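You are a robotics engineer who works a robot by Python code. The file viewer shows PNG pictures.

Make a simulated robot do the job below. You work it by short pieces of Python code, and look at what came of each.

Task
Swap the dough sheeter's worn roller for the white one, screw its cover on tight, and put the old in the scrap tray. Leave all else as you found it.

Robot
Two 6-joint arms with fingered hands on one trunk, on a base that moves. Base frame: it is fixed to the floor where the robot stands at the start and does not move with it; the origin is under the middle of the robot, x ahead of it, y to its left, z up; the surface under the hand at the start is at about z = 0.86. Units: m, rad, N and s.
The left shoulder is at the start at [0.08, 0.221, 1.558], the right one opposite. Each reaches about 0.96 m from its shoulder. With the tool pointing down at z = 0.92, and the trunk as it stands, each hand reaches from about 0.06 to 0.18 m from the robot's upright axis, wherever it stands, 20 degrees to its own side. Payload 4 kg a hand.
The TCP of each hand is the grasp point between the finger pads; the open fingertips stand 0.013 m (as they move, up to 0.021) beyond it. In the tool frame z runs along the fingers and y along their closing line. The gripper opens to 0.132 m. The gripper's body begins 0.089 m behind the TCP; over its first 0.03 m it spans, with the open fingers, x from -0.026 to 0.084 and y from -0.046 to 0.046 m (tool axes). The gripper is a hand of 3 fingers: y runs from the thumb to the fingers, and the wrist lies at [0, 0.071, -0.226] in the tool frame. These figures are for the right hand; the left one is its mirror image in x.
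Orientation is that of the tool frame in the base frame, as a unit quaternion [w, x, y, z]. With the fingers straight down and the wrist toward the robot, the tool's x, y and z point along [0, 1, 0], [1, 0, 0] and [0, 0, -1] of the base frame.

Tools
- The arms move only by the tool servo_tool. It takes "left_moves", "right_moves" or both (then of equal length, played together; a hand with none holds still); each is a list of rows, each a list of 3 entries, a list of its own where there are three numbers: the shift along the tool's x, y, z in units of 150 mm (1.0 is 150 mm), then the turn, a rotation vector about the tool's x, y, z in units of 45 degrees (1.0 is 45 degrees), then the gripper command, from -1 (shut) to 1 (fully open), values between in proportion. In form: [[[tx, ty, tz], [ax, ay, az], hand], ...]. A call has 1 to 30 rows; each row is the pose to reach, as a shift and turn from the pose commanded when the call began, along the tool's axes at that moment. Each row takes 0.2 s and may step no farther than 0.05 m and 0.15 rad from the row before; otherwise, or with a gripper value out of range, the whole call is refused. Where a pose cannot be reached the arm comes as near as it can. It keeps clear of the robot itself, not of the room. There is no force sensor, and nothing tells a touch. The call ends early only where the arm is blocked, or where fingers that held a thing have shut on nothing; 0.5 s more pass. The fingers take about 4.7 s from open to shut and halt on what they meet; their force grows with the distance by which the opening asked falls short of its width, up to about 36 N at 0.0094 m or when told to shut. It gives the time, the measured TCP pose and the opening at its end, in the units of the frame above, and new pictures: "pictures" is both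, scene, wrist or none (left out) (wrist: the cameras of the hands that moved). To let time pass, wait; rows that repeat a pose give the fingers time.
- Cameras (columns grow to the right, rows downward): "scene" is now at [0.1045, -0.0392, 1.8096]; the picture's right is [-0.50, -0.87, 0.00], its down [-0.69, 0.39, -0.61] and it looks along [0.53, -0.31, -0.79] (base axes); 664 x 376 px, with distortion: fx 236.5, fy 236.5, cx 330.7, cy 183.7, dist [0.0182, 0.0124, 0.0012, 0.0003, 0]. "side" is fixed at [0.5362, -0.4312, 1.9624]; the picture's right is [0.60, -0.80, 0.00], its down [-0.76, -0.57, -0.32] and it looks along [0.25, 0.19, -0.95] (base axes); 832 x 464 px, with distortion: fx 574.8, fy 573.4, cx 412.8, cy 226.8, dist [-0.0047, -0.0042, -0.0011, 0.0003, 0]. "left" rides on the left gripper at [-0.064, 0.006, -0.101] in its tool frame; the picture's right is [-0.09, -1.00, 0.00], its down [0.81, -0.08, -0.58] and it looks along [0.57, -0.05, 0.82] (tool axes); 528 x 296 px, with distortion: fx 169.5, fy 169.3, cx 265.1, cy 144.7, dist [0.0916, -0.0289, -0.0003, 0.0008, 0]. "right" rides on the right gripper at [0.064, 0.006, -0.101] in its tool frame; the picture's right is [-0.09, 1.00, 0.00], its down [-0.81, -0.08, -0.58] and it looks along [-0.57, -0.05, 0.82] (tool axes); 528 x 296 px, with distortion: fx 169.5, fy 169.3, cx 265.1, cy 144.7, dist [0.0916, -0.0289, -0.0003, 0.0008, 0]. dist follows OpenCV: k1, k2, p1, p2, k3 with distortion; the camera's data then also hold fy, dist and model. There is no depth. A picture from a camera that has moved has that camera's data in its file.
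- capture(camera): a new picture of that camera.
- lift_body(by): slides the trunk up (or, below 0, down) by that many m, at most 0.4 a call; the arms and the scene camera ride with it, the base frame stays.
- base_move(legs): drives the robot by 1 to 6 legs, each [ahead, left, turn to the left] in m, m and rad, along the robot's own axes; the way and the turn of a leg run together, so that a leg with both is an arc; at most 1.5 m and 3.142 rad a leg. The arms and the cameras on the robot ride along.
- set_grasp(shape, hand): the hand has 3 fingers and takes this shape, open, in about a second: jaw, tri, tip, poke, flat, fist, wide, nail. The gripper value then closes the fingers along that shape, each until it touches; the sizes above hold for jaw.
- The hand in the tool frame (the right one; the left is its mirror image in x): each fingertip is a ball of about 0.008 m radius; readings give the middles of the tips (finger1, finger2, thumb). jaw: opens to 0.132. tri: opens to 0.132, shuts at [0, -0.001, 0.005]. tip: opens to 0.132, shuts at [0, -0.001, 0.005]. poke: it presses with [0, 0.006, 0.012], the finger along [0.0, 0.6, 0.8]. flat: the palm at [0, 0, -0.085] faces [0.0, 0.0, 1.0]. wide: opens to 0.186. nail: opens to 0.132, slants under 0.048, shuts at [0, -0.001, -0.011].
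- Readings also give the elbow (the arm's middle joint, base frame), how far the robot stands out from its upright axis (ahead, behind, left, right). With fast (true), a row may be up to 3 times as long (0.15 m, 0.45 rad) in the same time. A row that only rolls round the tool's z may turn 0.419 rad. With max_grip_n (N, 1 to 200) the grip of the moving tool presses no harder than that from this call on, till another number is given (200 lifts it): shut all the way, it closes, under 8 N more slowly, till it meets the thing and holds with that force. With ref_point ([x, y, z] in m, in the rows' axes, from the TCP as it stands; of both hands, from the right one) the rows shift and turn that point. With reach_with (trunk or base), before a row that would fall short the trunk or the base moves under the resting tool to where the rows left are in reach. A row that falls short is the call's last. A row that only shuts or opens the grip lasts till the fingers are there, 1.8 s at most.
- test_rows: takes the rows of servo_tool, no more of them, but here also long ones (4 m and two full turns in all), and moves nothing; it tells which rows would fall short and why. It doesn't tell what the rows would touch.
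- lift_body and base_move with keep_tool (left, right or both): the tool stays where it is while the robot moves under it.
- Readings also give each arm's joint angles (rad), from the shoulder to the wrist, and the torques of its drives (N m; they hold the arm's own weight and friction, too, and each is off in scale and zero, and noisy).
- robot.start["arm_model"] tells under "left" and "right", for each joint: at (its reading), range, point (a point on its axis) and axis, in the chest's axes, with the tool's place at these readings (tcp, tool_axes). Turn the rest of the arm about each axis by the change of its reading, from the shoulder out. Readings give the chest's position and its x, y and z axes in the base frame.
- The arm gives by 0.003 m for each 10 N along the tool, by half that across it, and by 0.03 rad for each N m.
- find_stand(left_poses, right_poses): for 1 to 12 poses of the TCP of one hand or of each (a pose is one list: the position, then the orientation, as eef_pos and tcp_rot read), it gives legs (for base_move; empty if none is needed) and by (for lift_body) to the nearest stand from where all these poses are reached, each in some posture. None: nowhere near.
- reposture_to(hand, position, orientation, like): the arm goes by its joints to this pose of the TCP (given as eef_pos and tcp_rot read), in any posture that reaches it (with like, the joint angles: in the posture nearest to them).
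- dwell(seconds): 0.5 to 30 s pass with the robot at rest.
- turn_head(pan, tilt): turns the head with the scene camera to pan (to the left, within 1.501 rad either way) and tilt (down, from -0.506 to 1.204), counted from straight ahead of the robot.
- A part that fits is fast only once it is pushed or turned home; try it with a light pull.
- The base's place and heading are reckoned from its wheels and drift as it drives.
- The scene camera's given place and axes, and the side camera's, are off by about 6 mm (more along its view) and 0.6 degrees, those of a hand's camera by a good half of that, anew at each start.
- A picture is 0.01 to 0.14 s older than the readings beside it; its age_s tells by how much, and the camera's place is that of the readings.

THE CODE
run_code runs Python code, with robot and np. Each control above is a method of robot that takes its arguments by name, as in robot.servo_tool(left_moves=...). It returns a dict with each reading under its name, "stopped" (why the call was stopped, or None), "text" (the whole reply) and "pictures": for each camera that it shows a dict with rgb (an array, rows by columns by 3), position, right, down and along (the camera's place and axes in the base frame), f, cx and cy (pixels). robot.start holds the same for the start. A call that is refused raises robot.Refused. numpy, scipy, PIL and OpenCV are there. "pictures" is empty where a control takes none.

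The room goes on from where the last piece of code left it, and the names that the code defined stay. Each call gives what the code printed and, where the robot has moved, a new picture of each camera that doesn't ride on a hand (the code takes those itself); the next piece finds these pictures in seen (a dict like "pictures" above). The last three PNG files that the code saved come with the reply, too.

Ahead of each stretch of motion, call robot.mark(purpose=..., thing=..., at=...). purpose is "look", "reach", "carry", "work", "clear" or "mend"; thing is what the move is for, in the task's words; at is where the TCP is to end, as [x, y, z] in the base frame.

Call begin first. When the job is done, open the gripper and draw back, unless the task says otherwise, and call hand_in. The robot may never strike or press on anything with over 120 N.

Request:
begin()

```text
The code runs in /workdir/runs/start0.
clock: 0.0
left_eef_pos: [0.6007, 0.2218, 0.9415]
left_tcp_rot: [0.0, 0.707, 0.707, 0.001]
left_grip_width: 0.1319
left_shape: jaw
left_fingertips: [[-0.0125, 0.0742, 0.0057], [0.0124, 0.0739, 0.0048], [0.0, -0.0749, 0.0031]]
left_joint angles: [0.0, 0.677, 0.0, 0.653, 0.0, -2.023, 0.0]
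left_joint torques: [-0.42, 13.36, 0.26, 7.42, -0.03, -0.49, -0.01]
left_elbow: [0.3426, 0.2223, 1.2927]
right_eef_pos: [0.6001, -0.2215, 0.9428]
right_tcp_rot: [0.0, 0.707, 0.708, 0.0]
right_grip_width: 0.1322
right_shape: jaw
right_fingertips: [[0.0115, 0.0742, 0.0052], [-0.0118, 0.0735, 0.0044], [-0.0003, -0.0749, 0.0037]]
right_joint angles: [0.0, 0.677, 0.0, 0.651, 0.0, -2.023, 0.0]
right_joint torques: [0.37, 18.39, -0.42, 5.49, 0.03, -0.49, 0.0]
right_elbow: [0.3454, -0.2216, 1.2894]
trunk travel left (down, up): [-0.811, 0.029]
robot x, y, heading: [-0.0026, 0.0006, 0.0]
stands out: [0.726, 0.29, 0.292, 0.293]
chest position: [0.0066, -0.0008, 1.5582]
chest axes: [[1.0, 0.0, -0.0036], [0.0, 1.0, 0.0], [0.0036, 0.0, 1.0]]
head pan, tilt: [-0.522, 0.911]
at 0 s; pictures: scene, side
```

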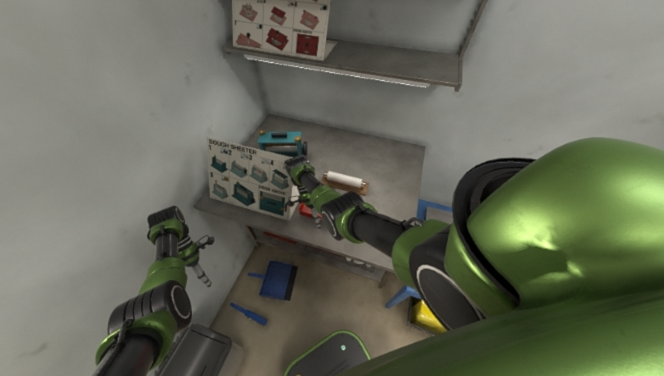

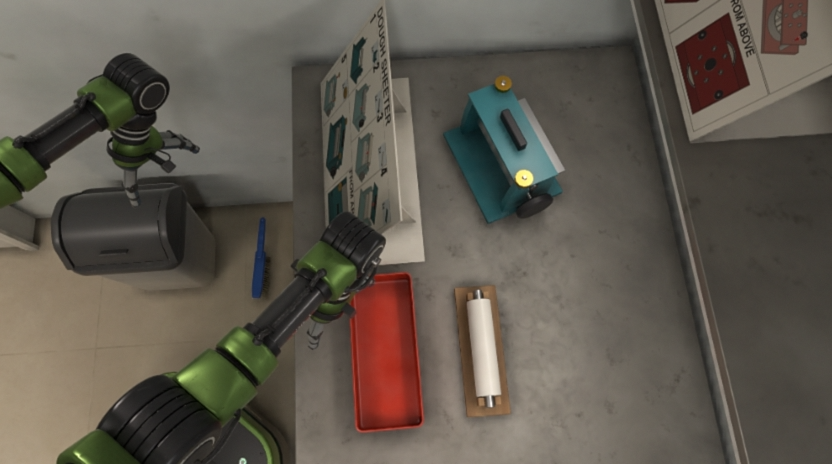

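```python
from PIL import Image
import cv2, json
print(robot.start.keys())
for k,v in robot.start['pictures'].items():
    print(k,{a:(b if a!='rgb' else b.shape) for a,b in v.items()})
print(robot.start['arm_model'])
def crop(p,box,s,name):
    im=Image.fromarray(p['rgb']).crop(box)
    im=im.resize((int(im.width*s),int(im.height*s)),Image.BICUBIC); im.save(name)
P=robot.start['pictures']
crop(P['scene'],(195,115,385,235),7,'a.png')
crop(P['side'],(300,0,600,240),4.5,'b.png')
```

```text
dict_keys(['stopped', 'text', 'clock', 'left_eef_pos', 'left_tcp_rot', 'left_grip_width', 'left_shape', 'left_fingertips', 'left_joint angles', 'left_joint torques', 'left_elbow', 'right_eef_pos', 'right_tcp_rot', 'right_grip_width', 'right_shape', 'right_fingertips', 'right_joint angles', 'right_joint torques', 'right_elbow', 'trunk travel left (down, up)', 'robot x, y, heading', 'stands out', 'chest position', 'chest axes', 'head pan, tilt', 'pictures', 'arm_model'])
scene {'position': array([ 0.1045, -0.0392,  1.8096]), 'right': array([-0.4985, -0.8669,  0.0018]), 'down': array([-0.6872,  0.3939, -0.6104]), 'along': array([ 0.5284, -0.3055, -0.7921]), 'f': 236.5, 'cx': 330.7, 'cy': 183.7, 'fy': 236.5, 'dist': array([0.0182, 0.0124, 0.0012, 0.0003, 0.    ]), 'model': 'radial', 'age_s': 0.037, 'rgb': (376, 664, 3)}
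right {'position': array([ 0.6066, -0.1567,  1.0434]), 'right': array([ 9.957e-01, -9.260e-02, -5.000e-04]), 'down': array([-0.0755, -0.8145,  0.5752]), 'along': array([-0.0537, -0.5727, -0.818 ]), 'f': 169.5, 'cx': 265.1, 'cy': 144.7, 'fy': 169.3, 'dist': array([ 0.0916, -0.0289, -0.0003,  0.0008,  0.    ]), 'model': 'radial', 'age_s': 0.024, 'rgb': (296, 528, 3)}
left {'position': array([0.6077, 0.1557, 1.0437]), 'right': array([-9.957e-01, -9.250e-02, -2.000e-04]), 'down': array([-0.0757,  0.814 ,  0.576 ]), 'along': array([-0.0531,  0.5735, -0.8175]), 'f': 169.5, 'cx': 265.1, 'cy': 144.7, 'fy': 169.3, 'dist': array([ 0.0916, -0.0289, -0.0003,  0.0008,  0.    ]), 'model': 'radial', 'age_s': 0.02, 'rgb': (296, 528, 3)}
side {'position': array([ 0.5362, -0.4312,  1.9624]), 'right': array([ 0.6027, -0.798 ,  0.    ]), 'down': array([-0.7571, -0.5718, -0.3159]), 'along': array([ 0.2521,  0.1904, -0.9488]), 'f': 574.8, 'cx': 412.8, 'cy': 226.8, 'fy': 573.4, 'dist': array([-0.0047, -0.0042, -0.0011,  0.0003,  0.    ]), 'model': 'radial', 'age_s': 0.026, 'rgb': (464, 832, 3)}
{'left': {'at': [0.0, 0.67649, 0.0, 0.65206, -0.00017, -2.02353, -0.00017], 'range': [[-1.8675, 1.8675], [-1.15192, 2.16421], [0.0, 0.0], [0.03491, 2.56563], [-2.86234, 2.86234], [-2.00713, 2.00713], [-3.00197, 3.00197]], 'point': [[0.074, 0.2209, 0.104], [0.0744, 0.2209, 0.0004], [0.1451, 0.2209, -0.0871], [0.3397, 0.2208, -0.2673], [0.4371, 0.2208, -0.3301], [0.6631, 0.2208, -0.385], [0.6184, 0.2208, -0.439]], 'axis': [[-0.0036, 0.0, 1.0], [-0.0001, -1.0, 0.0], [0.0, 0.0, 0.0], [-0.0001, -1.0, 0.0], [-0.9716, 0.0001, 0.2364], [-0.0001, -1.0, -0.0002], [0.6377, -0.0002, 0.7703]], 'slides': [False, False, False, False, False, False, False], 'tcp': [0.5939, 0.2208, -0.6111], 'tool_axes': [[0.0002, 1.0, 0.0001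], [1.0, -0.0002, 0.0067], [0.0067, 0.0001, -1.0]]}, 'right': {'at': [0.0, 0.67632, 0.0, 0.65153, -0.00017, -2.02353, 0.00017], 'range': [[-1.8675, 1.8675], [-1.15192, 2.16421], [0.0, 0.0], [0.03491, 2.56563], [-2.86234, 2.86234], [-2.00713, 2.00713], [-3.00197, 3.00197]], 'point': [[0.074, -0.2208, 0.104], [0.0744, -0.2208, 0.0004], [0.1451, -0.2208, -0.0871], [0.3397, -0.2208, -0.2673], [0.437, -0.2208, -0.3301], [0.663, -0.2208, -0.3853], [0.6183, -0.2208, -0.4392]], 'axis': [[0.0036, 0.0, -1.0], [0.0, -1.0, 0.0], [0.0, 0.0, 0.0], [0.0, -1.0, 0.0], [0.9715, 0.0, -0.2371], [0.0, -1.0, 0.0001], [-0.6382, -0.0001, -0.7699]], 'slides': [False, False, False, False, False, False, False], 'tcp': [0.5936, -0.2208, -0.6113], 'tool_axes': [[0.0, 1.0, -0.0002], [1.0, 0.0, 0.006], [0.006, -0.0002, -1.0]]}}
at 0 s; pictures: a.png, b.png
```

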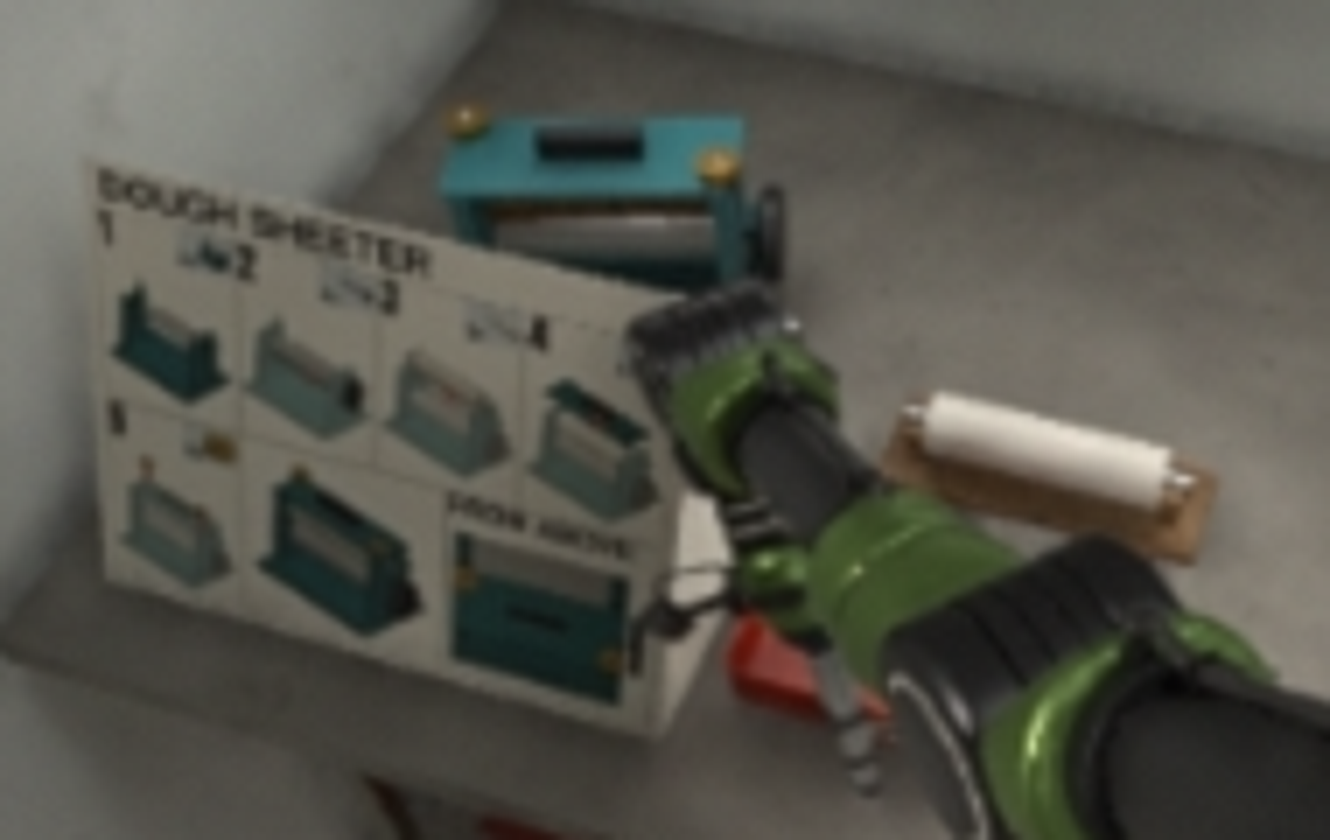

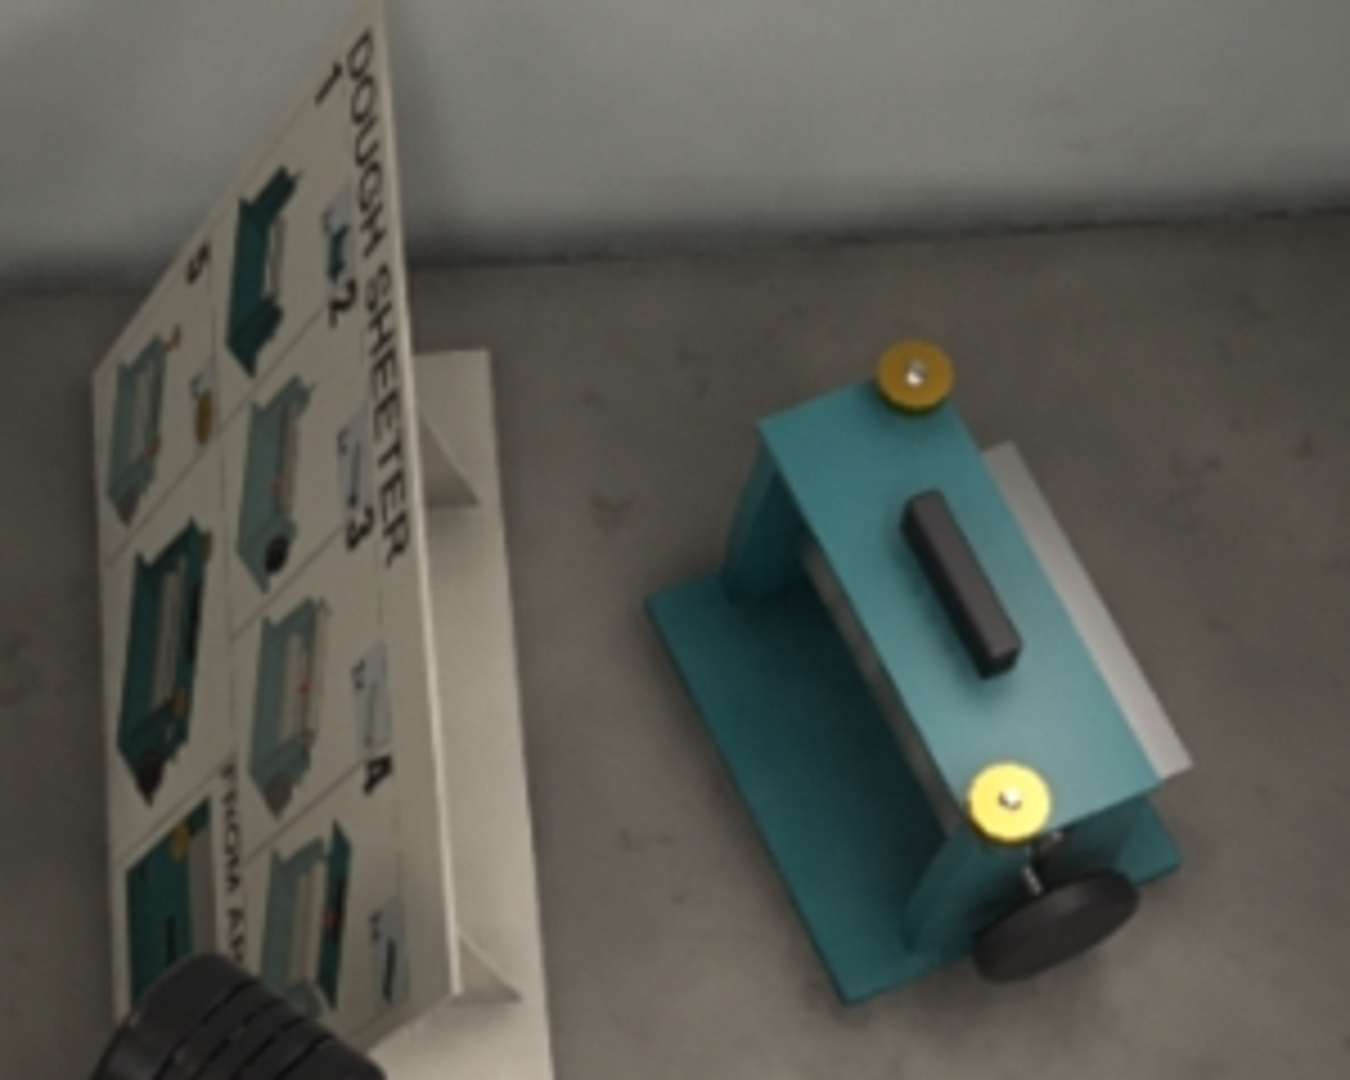

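```python
crop(P['right'],(0,0,528,296),3,'a.png')
crop(P['left'],(0,0,528,296),3,'b.png')
crop(P['side'],(330,250,560,450),5,'c.png')
```

```text
at 0 s; pictures: a.png, b.png, c.png
```

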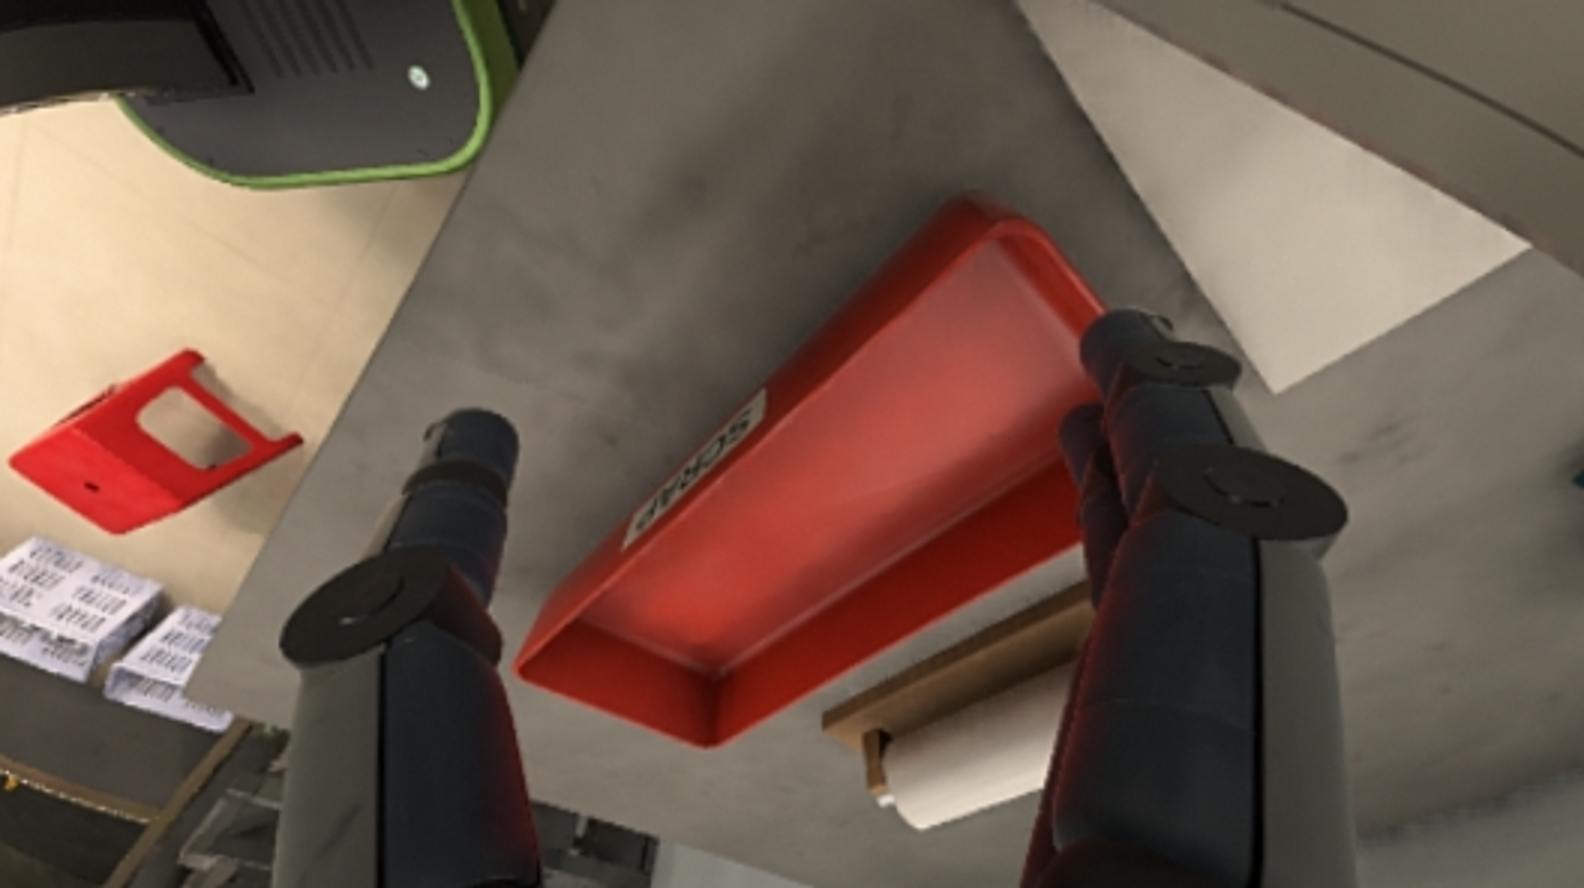

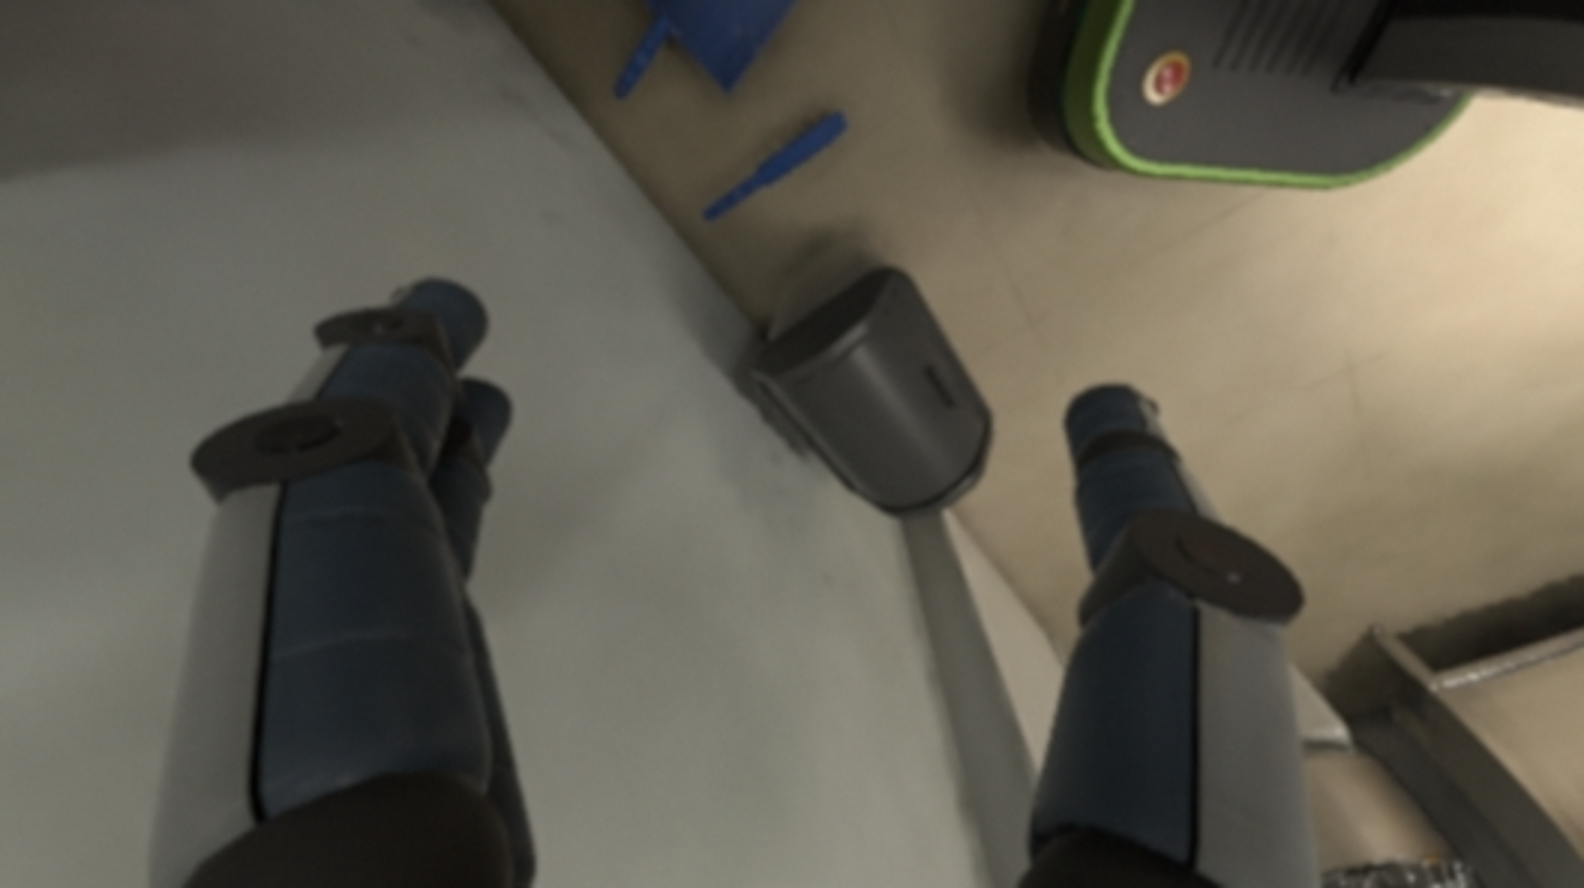

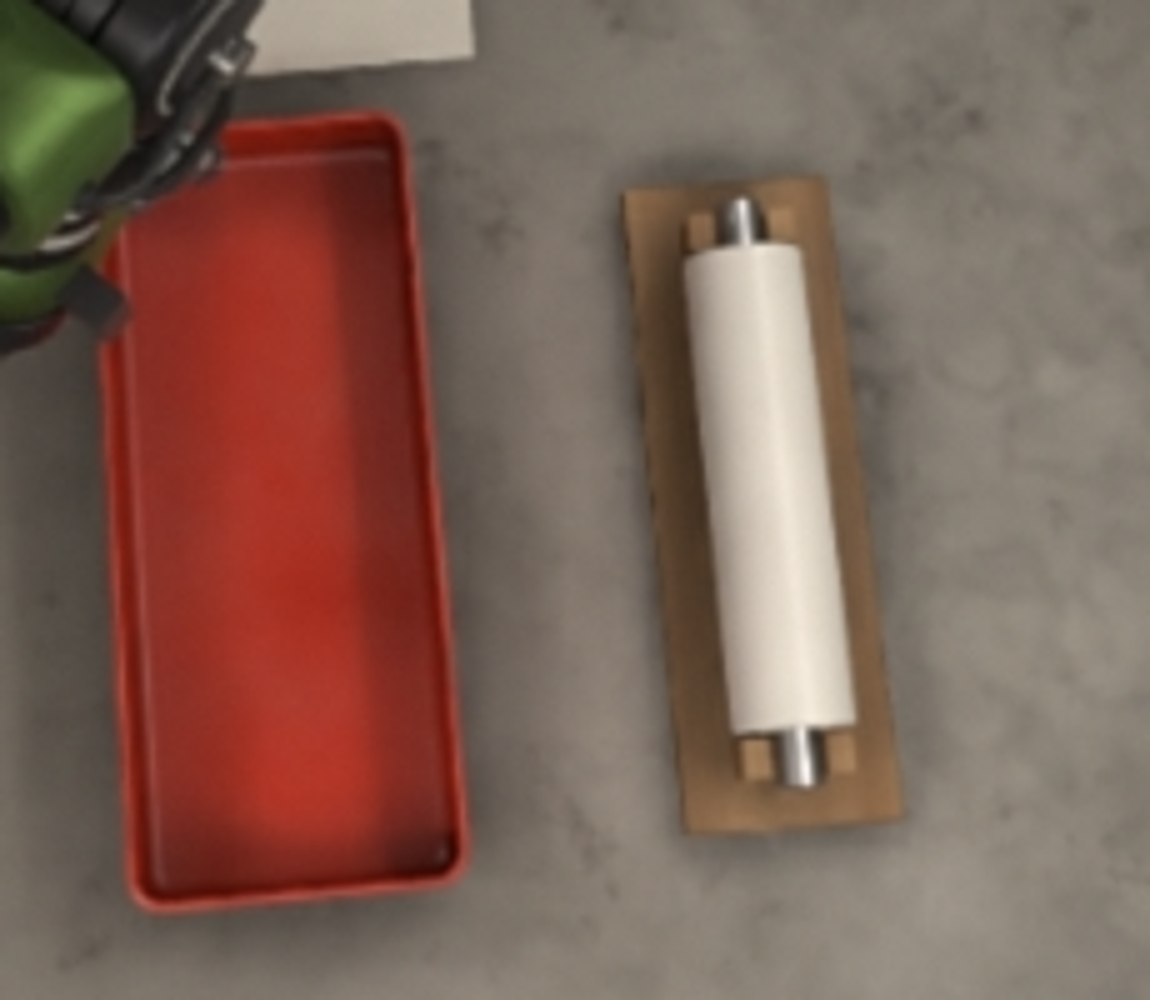

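```python
from scipy.spatial.transform import Rotation as Rot, Slerp
from scipy.optimize import least_squares
np.set_printoptions(precision=4,suppress=True,linewidth=160)
def Kof(p): return np.array([[p['f'],0,p['cx']],[0,p.get('fy',p['f']),p['cy']],[0,0,1.]])
def Rof(p):
    R=np.array([p['right'],p['down'],p['along']]).T
    u,s,vt=np.linalg.svd(R); return u@vt
def ray(p,u,v):
    n=cv2.undistortPointsIter(np.array([[[u,v]]],float),Kof(p),np.array(p['dist'],float),None,None,(3,100,1e-10))[0,0]
    d=Rof(p)@np.array([n[0],n[1],1]); return np.array(p['position']),d/np.linalg.norm(d)
def onz(p,u,v,z):
    o,d=ray(p,u,v); return o+d*(z-o[2])/d[2]
def proj(p,X):
    X=np.atleast_2d(np.array(X,float))
    c=(X-np.array(p['position']))@Rof(p)
    uv,_=cv2.projectPoints(c,np.zeros(3),np.zeros(3),Kof(p),np.array(p['dist'],float))
    return uv[:,0]
def tri(*obs):
    A=np.zeros((3,3));b=np.zeros(3);rs=[]
    for p,u,v in obs:
        o,d=ray(p,u,v);M=np.eye(3)-np.outer(d,d);A+=M;b+=M@o;rs.append((o,M))
    X=np.linalg.solve(A,b)
    return X,[round(float(np.linalg.norm(M@(X-o))),4) for o,M in rs]
def cap(cam,n=1):
    ims=[]
    for i in range(n):
        r=robot.capture(camera=cam); p=r['pictures'][cam]; ims.append(p['rgb'].astype(float))
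    p=dict(p); p['rgb']=np.clip(np.mean(ims,0)+.5,0,255).astype(np.uint8); p['r']=r
    return p
def un(box,s,x,y): return (box[0]+(x+.5)/s-.5, box[1]+(y+.5)/s-.5)
sc,sd=P['scene'],P['side']
A=lambda x,y:(sc,)+un((195,115),7,x,y)
B=lambda x,y:(sd,)+un((300,0),4.5,x,y)
C=lambda x,y:(sd,)+un((330,250),5,x,y)
try:
    ray(sc,1,1)
except Exception as e:
    print(e)
    def ray(p,u,v):
        K=Kof(p); k1,k2,p1,p2,k3=p['dist']; xd=(u-K[0,2])/K[0,0]; yd=(v-K[1,2])/K[1,1]; x,y=xd,yd
        for i in range(60):
            r2=x*x+y*y; rad=1+k1*r2+k2*r2*r2+k3*r2**3
            x,y=(xd-2*p1*x*y-p2*(r2+2*x*x))/rad,(yd-p1*(r2+2*y*y)-2*p2*x*y)/rad
        d=Rof(p)@np.array([x,y,1]); return np.array(p['position']),d/np.linalg.norm(d)
for n,a,b in [('nutL',A(466,117),B(915,375)),('nutR',A(717,162),B(1010,800)),('cov FL',A(441,190),B(759,425)),('cov BR',A(745,119),B(1158,782)),
 ('card TL',A(84,156),B(378,-5)),('rollerL',A(905,412),C(740,200)),('rollerR',A(1192,487),C(802,785)),('board FR',A(1195,560),C(686,833)),('board BR',A(1218,470),C(903,820)),
 ('table BL',A(510,0),(sd,636,44)),('table FL',A(0,640),(sd,292,66))]:
    print(n,*tri(a,b))
for n,uv in [('tabFL',(292,66)),('tabF',(297,460)),('tabBL',(636,44)),('cardbase BL',(409,78)),('cardbase BR',(425,261)),('cardbase FL',(320,84))]: print(n,onz(sd,*uv,0.86))
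print(onz(sc,426,147,.86),onz(sc,392,270,.86))
```

```text
nutL [ 1.1234 -0.2054  1.0039] [0.0051, 0.0051]
nutR [ 0.9842 -0.3458  1.0046] [0.004, 0.004]
cov FL [ 1.0688 -0.1641  0.9939] [0.0055, 0.0055]
cov BR [ 1.0329 -0.389   0.9912] [0.0049, 0.0049]
card TL [1.0721 0.037  1.1109] [0.0061, 0.0061]
rollerL [ 0.7915 -0.3926  0.8945] [0.0032, 0.0032]
rollerR [ 0.6309 -0.5318  0.8966] [0.0033, 0.0033]
board FR [ 0.5937 -0.511   0.8694] [0.0043, 0.0043]
board BR [ 0.6454 -0.5688  0.8758] [0.0023, 0.0023]
table BL [ 1.5329 -0.3485  0.7954] [0.0047, 0.0047]
table FL [0.9651 0.2278 0.8474] [0.0127, 0.0127]
tabFL [0.9689 0.2332 0.86  ]
tabF [ 0.3537 -0.3101  0.86  ]
tabBL [ 1.4818 -0.3497  0.86  ]
cardbase BL [1.1014 0.0063 0.86  ]
cardbase BR [ 0.7865 -0.2724  0.86  ]
cardbase FL [0.9711 0.1536 0.86  ]
[ 0.6969 -1.0128  0.86  ] [ 0.2456 -0.4011  0.86  ]
at 0 s; pictures: none, as the robot has not moved
```

```python
sc=cap('scene',6); sd=cap('side',6); pr=cap('right',4); pl=cap('left',4)
def ortho(p,z,xr,yr,res):
    xs=np.arange(xr[1],xr[0],-res); ys=np.arange(yr[1],yr[0],-res)
    X,Y=np.meshgrid(xs,ys,indexing='ij'); W=np.stack([X,Y,np.full_like(X,z)],-1).reshape(-1,3)
    c=(W-np.array(p['position']))@Rof(p)
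    x=c[:,0]/c[:,2];y=c[:,1]/c[:,2];r2=x*x+y*y;k1,k2,p1,p2,k3=p['dist'];rad=1+k1*r2+k2*r2*r2
    K=Kof(p);u=(x*rad+2*p1*x*y+p2*(r2+2*x*x))*K[0,0]+K[0,2];v=(y*rad+p1*(r2+2*y*y)+2*p2*x*y)*K[1,1]+K[1,2]
    bad=(c[:,2]<=0)|(r2>3.2);u[bad]=-9;v[bad]=-9
    return cv2.remap(p['rgb'],u.reshape(X.shape).astype('f4'),v.reshape(X.shape).astype('f4'),cv2.INTER_CUBIC)
def grid(im,xr,yr,res,step):
    im=im.copy()
    for x in np.arange(np.ceil(xr[0]/step)*step,xr[1],step):
        r=int(round((xr[1]-x)/res)); ov=im.copy(); cv2.line(ov,(0,r),(im.shape[1],r),(0,255,255),1); im=cv2.addWeighted(ov,.35,im,.65,0); cv2.putText(im,'%.2f'%x,(2,r-2),0,.4,(255,255,0),1)
    for y in np.arange(np.ceil(yr[0]/step)*step,yr[1],step):
        c=int(round((yr[1]-y)/res)); ov=im.copy(); cv2.line(ov,(c,0),(c,im.shape[0]),(0,255,255),1); im=cv2.addWeighted(ov,.35,im,.65,0); cv2.putText(im,'%.2f'%y,(c+2,12),0,.4,(255,255,0),1)
    return im
def gam(im,g=.7): return (255*(im/255.)**g).astype(np.uint8)
xr,yr=(-.4,1.4),(-.9,.9)
ims=[grid(gam(ortho(p,0.0,xr,yr,.0025)),xr,yr,.0025,.2) for p in (sc,sd,pl,pr)]
Image.fromarray(np.vstack([np.hstack(ims[:2]),np.hstack(ims[2:])])).save('a.png')
q=dict(sc);q['rgb']=gam(sc['rgb']);crop(q,(140,0,520,376),3.5,'b.png')
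```

```text
at 0 s; pictures: a.png, b.png
```

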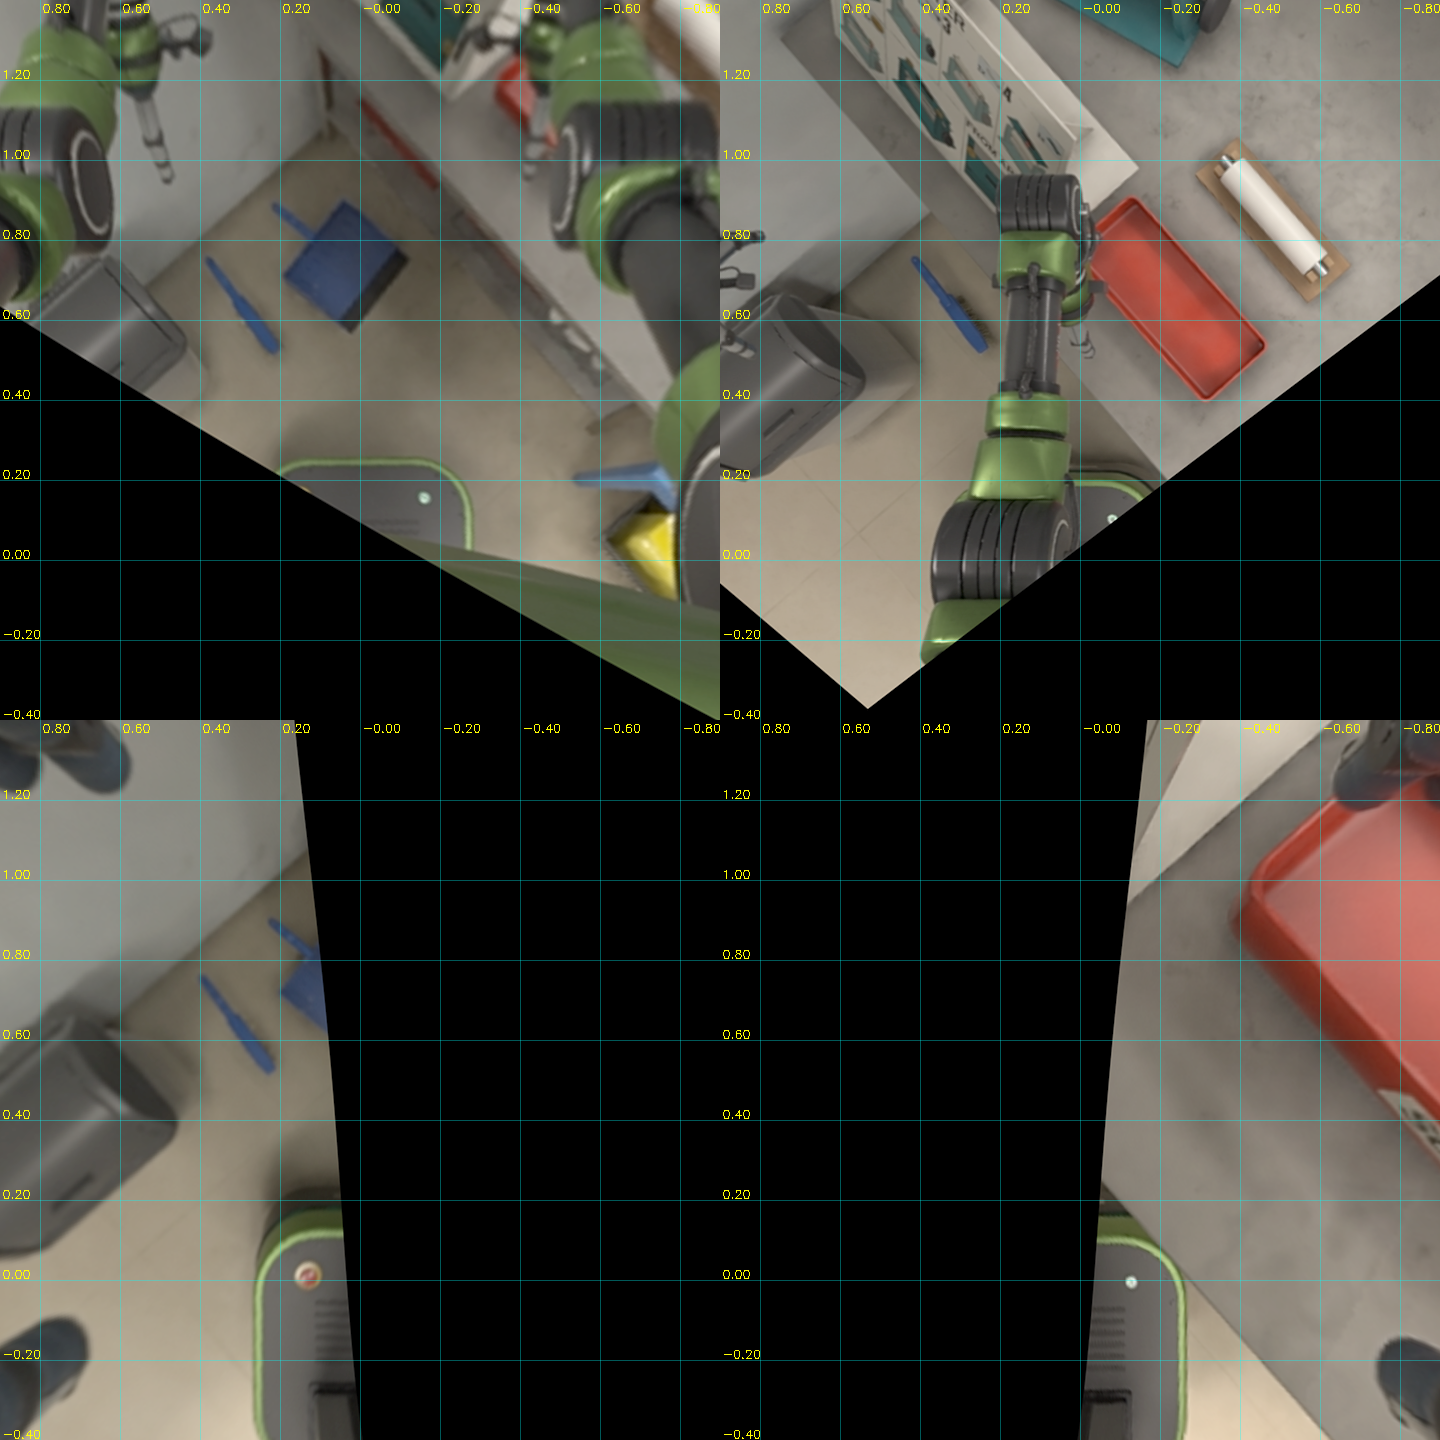

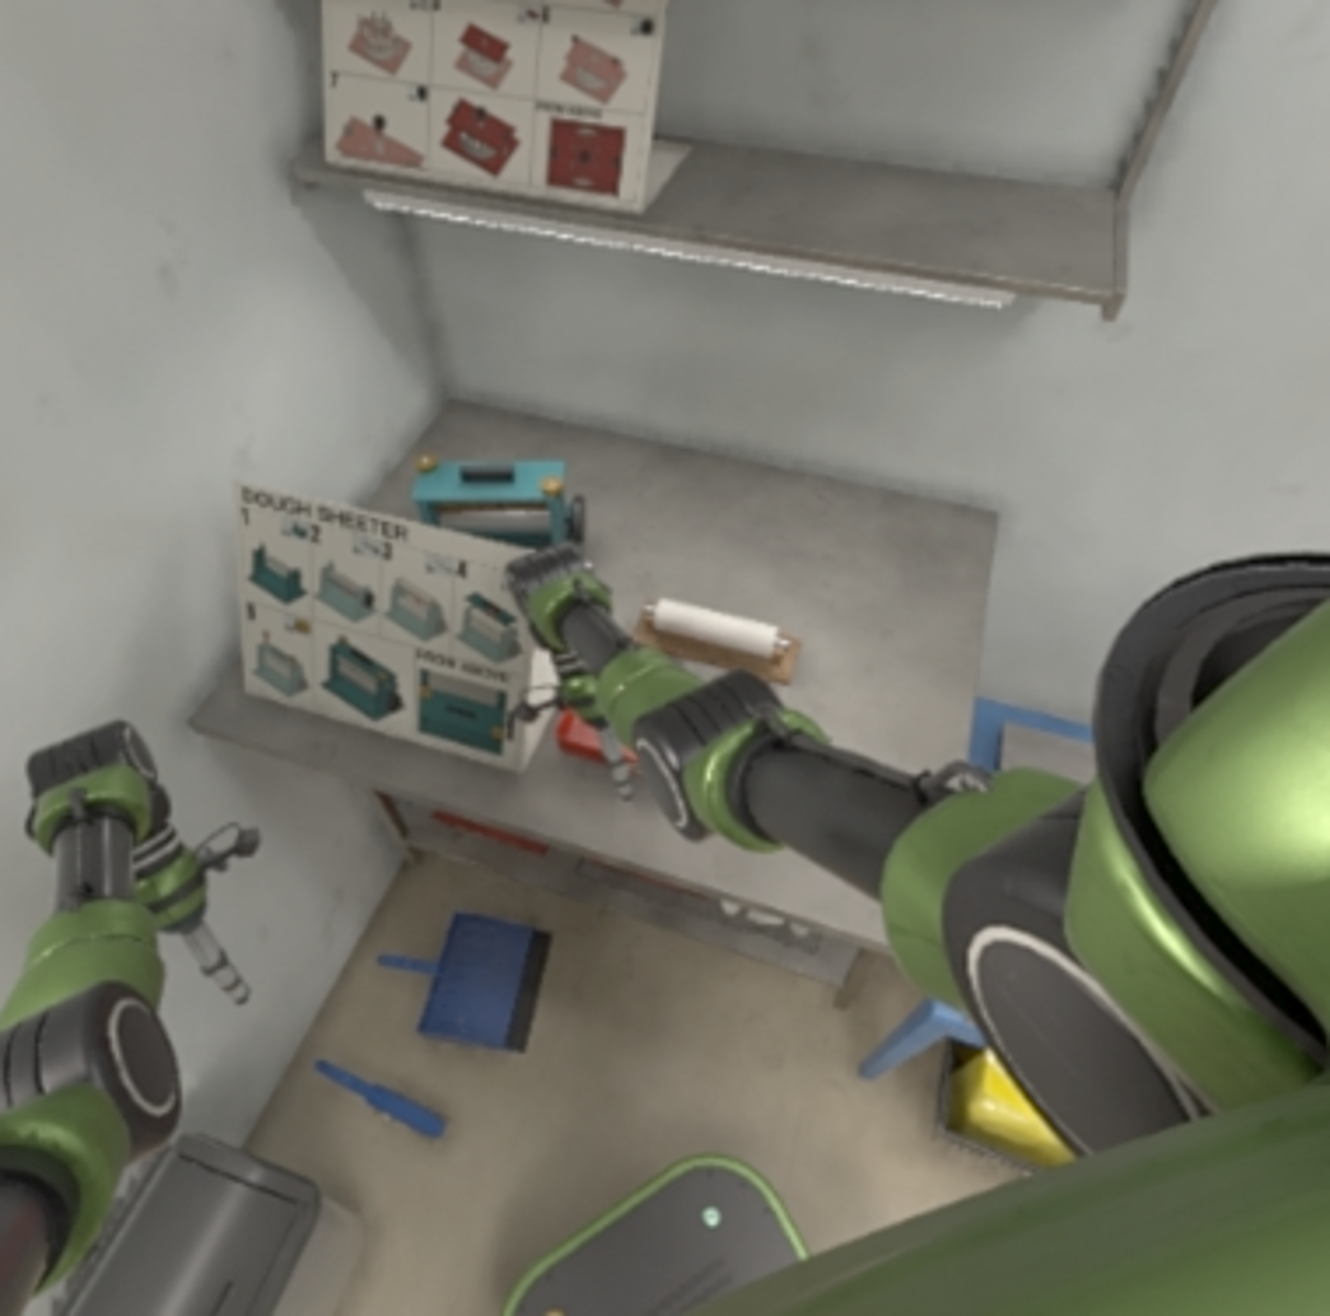

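```python
D=lambda x,y:(sc,)+un((140,0),3.5,x,y)
e1=onz(sd,292,66,.86);e2=onz(sd,297,460,.86);tl=(e1-e2);tl/=np.linalg.norm(tl);tn=np.array([tl[1],-tl[0],0]);d0=tn@e1
print(tl,tn,d0,np.degrees(np.arctan2(tn[1],tn[0])))
def T(p): p=np.array(p); return np.array([tn@p-d0,tl@p,p[2]])
def W(d,l,z): return tn*(d+d0)+tl*l+np.array([0,0,z])
X,e=tri(D(643,211),(sd,691,141));print('shelf card corner',T(X),e)
zs=X[2]
for uv in [(632,0),(680,200),(735,460),(724,460)]: print('shelf edge side',T(onz(sd,*uv,zs)))
for xy in [(1110,292),(293,170),(1120,190)]: print('shelf edge sc',T(onz(*D(*xy),zs)))
def ond(p,u,v,d):
    o,r=ray(p,u,v); return o+r*(d+d0-tn@o)/(tn@r)
for dd in (.48,.52,.56): print('lamp',T(ond(*D(1005,308),dd)),T(ond(*D(372,208),dd)))
print('card TR',*[T(tri(B(457,992),(sc,)+un((195,115),7,700,298))[0])])
print('card FR base',T(onz(*D(522,770),.86)),T(onz(*D(247,692),.86)))
for n,xy in [('pan',(525,1050)),('pan',(551,933)),('brush',(443,1132)),('leg',(840,1005)),('legL',(412,862)),('stool',(862,1075)),('bin',(362,1225))]: print(n,T(onz(*D(*xy),0.0)))
Rr=lambda x,y:(pr,)+un((0,0),3,x,y)
Ll=lambda x,y:(pl,)+un((0,0),3,x,y)
X,e=tri(D(711,1217),Rr(419,77));print('base lamp',X,e);zb=X[2]
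for xy in [(600,1212),(680,1160),(740,1165),(800,1250)]: print('base rim',onz(*D(*xy),zb))
for xy in [(250,90),(300,187),(488,100),(520,60),(125,100)]: print('base r',onz(*Rr(*xy),zb))
print('cardbase BR',tri(Rr(1278,392),(sd,425,261)))
print('tray',tri(Rr(516,668),C(140,905)),tri(Rr(710,746),C(462,878)))
print('board',tri(Rr(825,728),C(686,833)))
print('table FR',T(onz(*Rr(183,692),.86)))
```

```text
[0.7495 0.662  0.    ] [ 0.662  -0.7495  0.    ] 0.4665869974566785 -48.54913588106907
shelf card corner [0.5633 0.3993 1.3502] [0.0018, 0.0018]
shelf edge side [0.5336 0.6069 1.3502]
shelf edge side [0.5336 0.3284 1.3502]
shelf edge side [0.527  0.0513 1.3502]
shelf edge side [0.5161 0.0521 1.3502]
shelf edge sc [ 0.5478 -0.1188  1.3502]
shelf edge sc [0.517  0.8375 1.3502]
shelf edge sc [ 0.7869 -0.125   1.3502]
lamp [ 0.48   -0.0196  1.3525] [0.48   0.709  1.3416]
lamp [ 0.52  -0.023  1.331] [0.52   0.7399 1.3195]
lamp [ 0.56   -0.0264  1.3094] [0.56   0.7709 1.2975]
card TR [0.2164 0.4049 1.1212]
card FR base [0.0701 0.3989 0.86  ] [0.0608 0.8088 0.86  ]
pan [-0.1046  0.4403  0.    ]
pan [0.1234 0.4843 0.    ]
brush [-0.2805  0.5274  0.    ]
leg [ 0.1798 -0.1381  0.    ]
legL [0.1705 0.8503 0.    ]
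stool [ 0.0669 -0.2038  0.    ]
bin [-0.4497  0.5951  0.    ]
base lamp [ 0.1489 -0.1383  0.2614] [0.0038, 0.0038]
base rim [0.2384 0.0022 0.2614]
base rim [ 0.2346 -0.1377  0.2614]
base rim [ 0.1818 -0.2166  0.2614]
base rim [ 0.0488 -0.2367  0.2614]
base r [-0.0588 -0.1322  0.2614]
base r [-0.0685 -0.2389  0.2614]
base r [ 0.2209 -0.162   0.2614]
base r [ 0.2766 -0.1269  0.2614]
base r [-0.22   -0.1269  0.2614]
cardbase BR (array([ 0.7824, -0.2757,  0.8668]), [0.0034, 0.0034])
tray (array([ 0.4605, -0.3676,  0.9093]), [0.0009, 0.0009]) (array([ 0.5339, -0.4513,  0.909 ]), [0.0016, 0.0016])
board (array([ 0.5944, -0.5072,  0.8762]), [0.0019, 0.0019])
table FR [-0.0024 -0.1447  0.86  ]
at 0 s; pictures: none, as the robot has not moved
```

```python
AM=robot.start['arm_model']
def fk(side,q,pts=False):
    m=AM[side];R=np.eye(3);t=np.zeros(3);J=[];AX=[]
    for i in range(7):
        a=np.array(m['axis'][i]);p=np.array(m['point'][i])
        J.append(R@p+t);AX.append(R@a)
        if np.linalg.norm(a)<.5: continue
        Ri=Rot.from_rotvec(a/np.linalg.norm(a)*(q[i]-m['at'][i])).as_matrix()
        t=R@(p-Ri@p)+t;R=R@Ri
    Rt=np.array(m['tool_axes']).T;u,s,vt=np.linalg.svd(Rt)
    out=(R@np.array(m['tcp'])+t,R@(u@vt))
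    return out+(np.array(J),np.array(AX)) if pts else out
IDX=[0,1,3,4,5,6]
def ik(side,pc,Rc,q0,lim=False):
    q=np.array(q0,float)
    for it in range(60):
        p,R,J,AX=fk(side,q,True)
        e=np.r_[pc-p,Rot.from_matrix(Rc@R.T).as_rotvec()*.3]
        if np.linalg.norm(e)<1e-5: break
        Jm=np.array([np.r_[np.cross(AX[i],p-J[i]),AX[i]*.3] for i in IDX]).T
        dq=Jm.T@np.linalg.solve(Jm@Jm.T+1e-5*np.eye(6),e)
        dq*=min(1,.3/np.abs(dq).max()); q[IDX]+=dq
    rg=np.array(AM[side]['range']);mg=np.minimum(q-rg[:,0],rg[:,1]-q)[IDX]
    return q,np.linalg.norm(e),mg.min()
def Rz(a): return Rot.from_euler('z',a,degrees=True).as_matrix()
R0=np.array([[0,1,0],[1,0,0],[0,0,-1.]]).T
def Rd(yaw): return Rz(yaw)@R0   # tool down, tool y at heading yaw (deg)
TH=np.degrees(np.arctan2(tn[1],tn[0]))
nutL=onz(*B(915,375),1.003);nutR=onz(*B(1010,800),1.003)
h1=onz(*B(922,497),1.015);h2=onz(*B(1003,657),1.015);print(h1,h2,np.degrees(np.arctan2(*(h1-h2)[1::-1])))
c1=onz(*B(759,425),.99);c2=onz(*B(965,815),.99);print(np.degrees(np.arctan2(*(c1-c2)[1::-1])))
print(T(nutL),T(nutR))
def sweep(ch,hd,p):
    Rb=Rz(hd);out=[]
    sh=ch+Rb@np.array([.074,.221,0]);rad=np.degrees(np.arctan2(*(p-sh)[1::-1]))
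    q=np.array(AM['left']['at'])
    for psi in range(0,181,15):
        q,e,mg=ik('left',Rb.T@(p-ch),Rb.T@Rd(rad+psi),q)
        out.append('%d:%s'%(psi,'X' if e>1e-3 else '%.2f'%mg))
    print('rad %.0f dist %.3f'%(rad,np.linalg.norm((p-sh)[:2])),' '.join(out))
for dd,ll in [(-.12,.165),(-.15,.165)]:
  for zc in (1.558,1.585):
    print(dd,ll,zc)
    for p in (nutL,nutR): sweep(W(dd,ll,zc),TH,p)
```

```text
[ 1.0742 -0.2389  1.015 ] [ 1.0331 -0.3064  1.015 ] 58.69901840524266
60.39113167087537
[0.4308 0.7124 1.003 ] [0.4441 0.5138 1.003 ]
-0.12 0.165 1.558
rad -14 dist 0.578 0:X 15:X 30:0.11 45:0.10 60:0.15 75:0.24 90:0.36 105:0.49 120:0.63 135:0.77 150:0.52 165:0.21 180:-0.14
rad -34 dist 0.506 0:-0.27 15:-0.25 30:-0.21 45:-0.13 60:-0.02 75:0.10 90:0.24 105:0.39 120:0.54 135:0.69 150:0.50 165:0.19 180:-0.14
-0.12 0.165 1.585
rad -14 dist 0.578 0:X 15:X 30:X 45:X 60:-0.14 75:-0.33 90:-0.48 105:-0.60 120:-0.71 135:-0.79 150:-0.85 165:-0.88 180:-0.90
rad -34 dist 0.506 0:-0.18 15:-0.17 30:-0.12 45:-0.05 60:0.05 75:0.17 90:0.30 105:0.45 120:0.60 135:0.75 150:0.53 165:0.21 180:-0.14
-0.15 0.165 1.558
rad -16 dist 0.603 0:X 15:X 30:X 45:X 60:0.11 75:-0.23 90:-0.41 105:-0.55 120:-0.66 135:-0.75 150:-0.81 165:-0.85 180:-0.86
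rad -35 dist 0.536 0:-0.18 15:-0.17 30:-0.13 45:-0.06 60:0.03 75:0.15 90:0.28 105:0.43 120:0.57 135:0.71 150:0.51 165:0.20 180:-0.14
-0.15 0.165 1.585
rad -16 dist 0.603 0:X 15:X 30:X 45:X 60:X 75:0.32 90:0.51 105:0.62 120:0.75 135:0.88 150:0.58 165:0.24 180:-0.14
rad -35 dist 0.536 0:-0.07 15:-0.06 30:-0.03 45:0.02 60:0.11 75:0.22 90:0.35 105:0.49 120:0.64 135:0.78 150:0.54 165:0.22 180:-0.14
at 0 s; pictures: none, as the robot has not moved
```

```python
def Rt(yaw,tilt=0): return Rd(yaw)@Rot.from_euler('x',-tilt,degrees=True).as_matrix()  # tilt>0: fingers point toward tool +y
print(Rt(0,25))
def reach(ch,hd,p,R,side='left',q0=None):
    Rb=Rz(hd);pc=Rb.T@(p-ch);Rc=Rb.T@R
    if q0 is None:
        rad=np.arctan2(pc[1]-.221,pc[0]-.074);psi=(np.arctan2(Rc[1,1],Rc[0,1])-rad+np.pi)%(2*np.pi)-np.pi
        q0=[rad,.4,0,1.0,0,-1.4,psi]
    return ik(side,pc,Rc,q0)
mid=(nutL+nutR)/2
for dd,ll in [(-.12,.15),(-.12,.12),(-.12,.09)]:
  for zc in (1.52,1.558,1.585):
    ch=W(dd,ll,zc);s='%s %s %s: '%(dd,ll,zc)
    for p in (nutL,nutR):
        ok=[y for y in range(-20,180,2) if (lambda r:r[1]<1e-3 and r[2]>.05 and r[0][3]>.25)(reach(ch,TH,p,Rd(y)))]
        s+=' nut %s..%s'%(min(ok),max(ok)) if ok else ' none'
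    for n,p,R in [('cov',mid,Rd(149.5)),('cov+',mid+[0,0,.06],Rd(149.5)),('rol',mid-[0,0,.04],Rt(-30,20)),('rol+',mid+[0,0,.05],Rt(-30,35)),('white',W(.35,.227,.895),Rt(-49,15)),('tray',W(.17,.23,.885),Rt(-49,5)),('nutpark',W(.45,.37,.87),Rd(90)),('covpark',W(.52,.25,.885),Rd(100))]:
        q,e,mg=reach(ch,TH,p,R);s+=' %s %s'%(n,'X' if e>1e-3 else '%.2f'%mg)
    print(s)
```

```text
[[ 0.      0.9063  0.4226]
 [ 1.      0.      0.    ]
 [ 0.      0.4226 -0.9063]]
-0.12 0.15 1.52:  nut 46..178 nut 46..178 cov 0.04 cov+ 0.02 rol -0.04 rol+ -0.08 white -0.02 tray -0.12 nutpark 0.86 covpark 0.39
-0.12 0.15 1.558:  nut 30..178 nut 36..178 cov 0.06 cov+ 0.03 rol 0.07 rol+ 0.03 white 0.09 tray -0.01 nutpark 0.94 covpark 0.46
-0.12 0.15 1.585:  nut 46..178 nut 28..178 cov 0.07 cov+ 0.04 rol 0.16 rol+ 0.10 white 0.18 tray 0.06 nutpark 0.99 covpark 0.55
-0.12 0.12 1.52:  nut 32..160 nut 48..178 cov 0.10 cov+ 0.07 rol -0.01 rol+ -0.06 white -0.03 tray -0.14 nutpark 0.92 covpark 0.46
-0.12 0.12 1.558:  nut 52..178 nut 38..178 cov 0.12 cov+ 0.09 rol 0.10 rol+ 0.04 white 0.08 tray -0.04 nutpark 1.01 covpark 0.54
-0.12 0.12 1.585:  nut 66..178 nut 28..178 cov 0.14 cov+ 0.10 rol 0.19 rol+ 0.12 white 0.16 tray 0.04 nutpark 0.97 covpark 0.62
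-0.12 0.09 1.52:  nut 54..162 nut 50..178 cov 0.16 cov+ 0.13 rol 0.02 rol+ -0.04 white -0.05 tray -0.16 nutpark 0.88 covpark 0.53
-0.12 0.09 1.558:  nut 70..162 nut 38..178 cov 0.18 cov+ 0.14 rol 0.14 rol+ 0.07 white 0.07 tray -0.05 nutpark 0.98 covpark 0.61
-0.12 0.09 1.585:  nut 84..164 nut 28..178 cov 0.20 cov+ 0.16 rol 0.23 rol+ 0.14 white 0.15 tray 0.02 nutpark 0.95 covpark 0.70
at 0 s; pictures: none, as the robot has not moved
```

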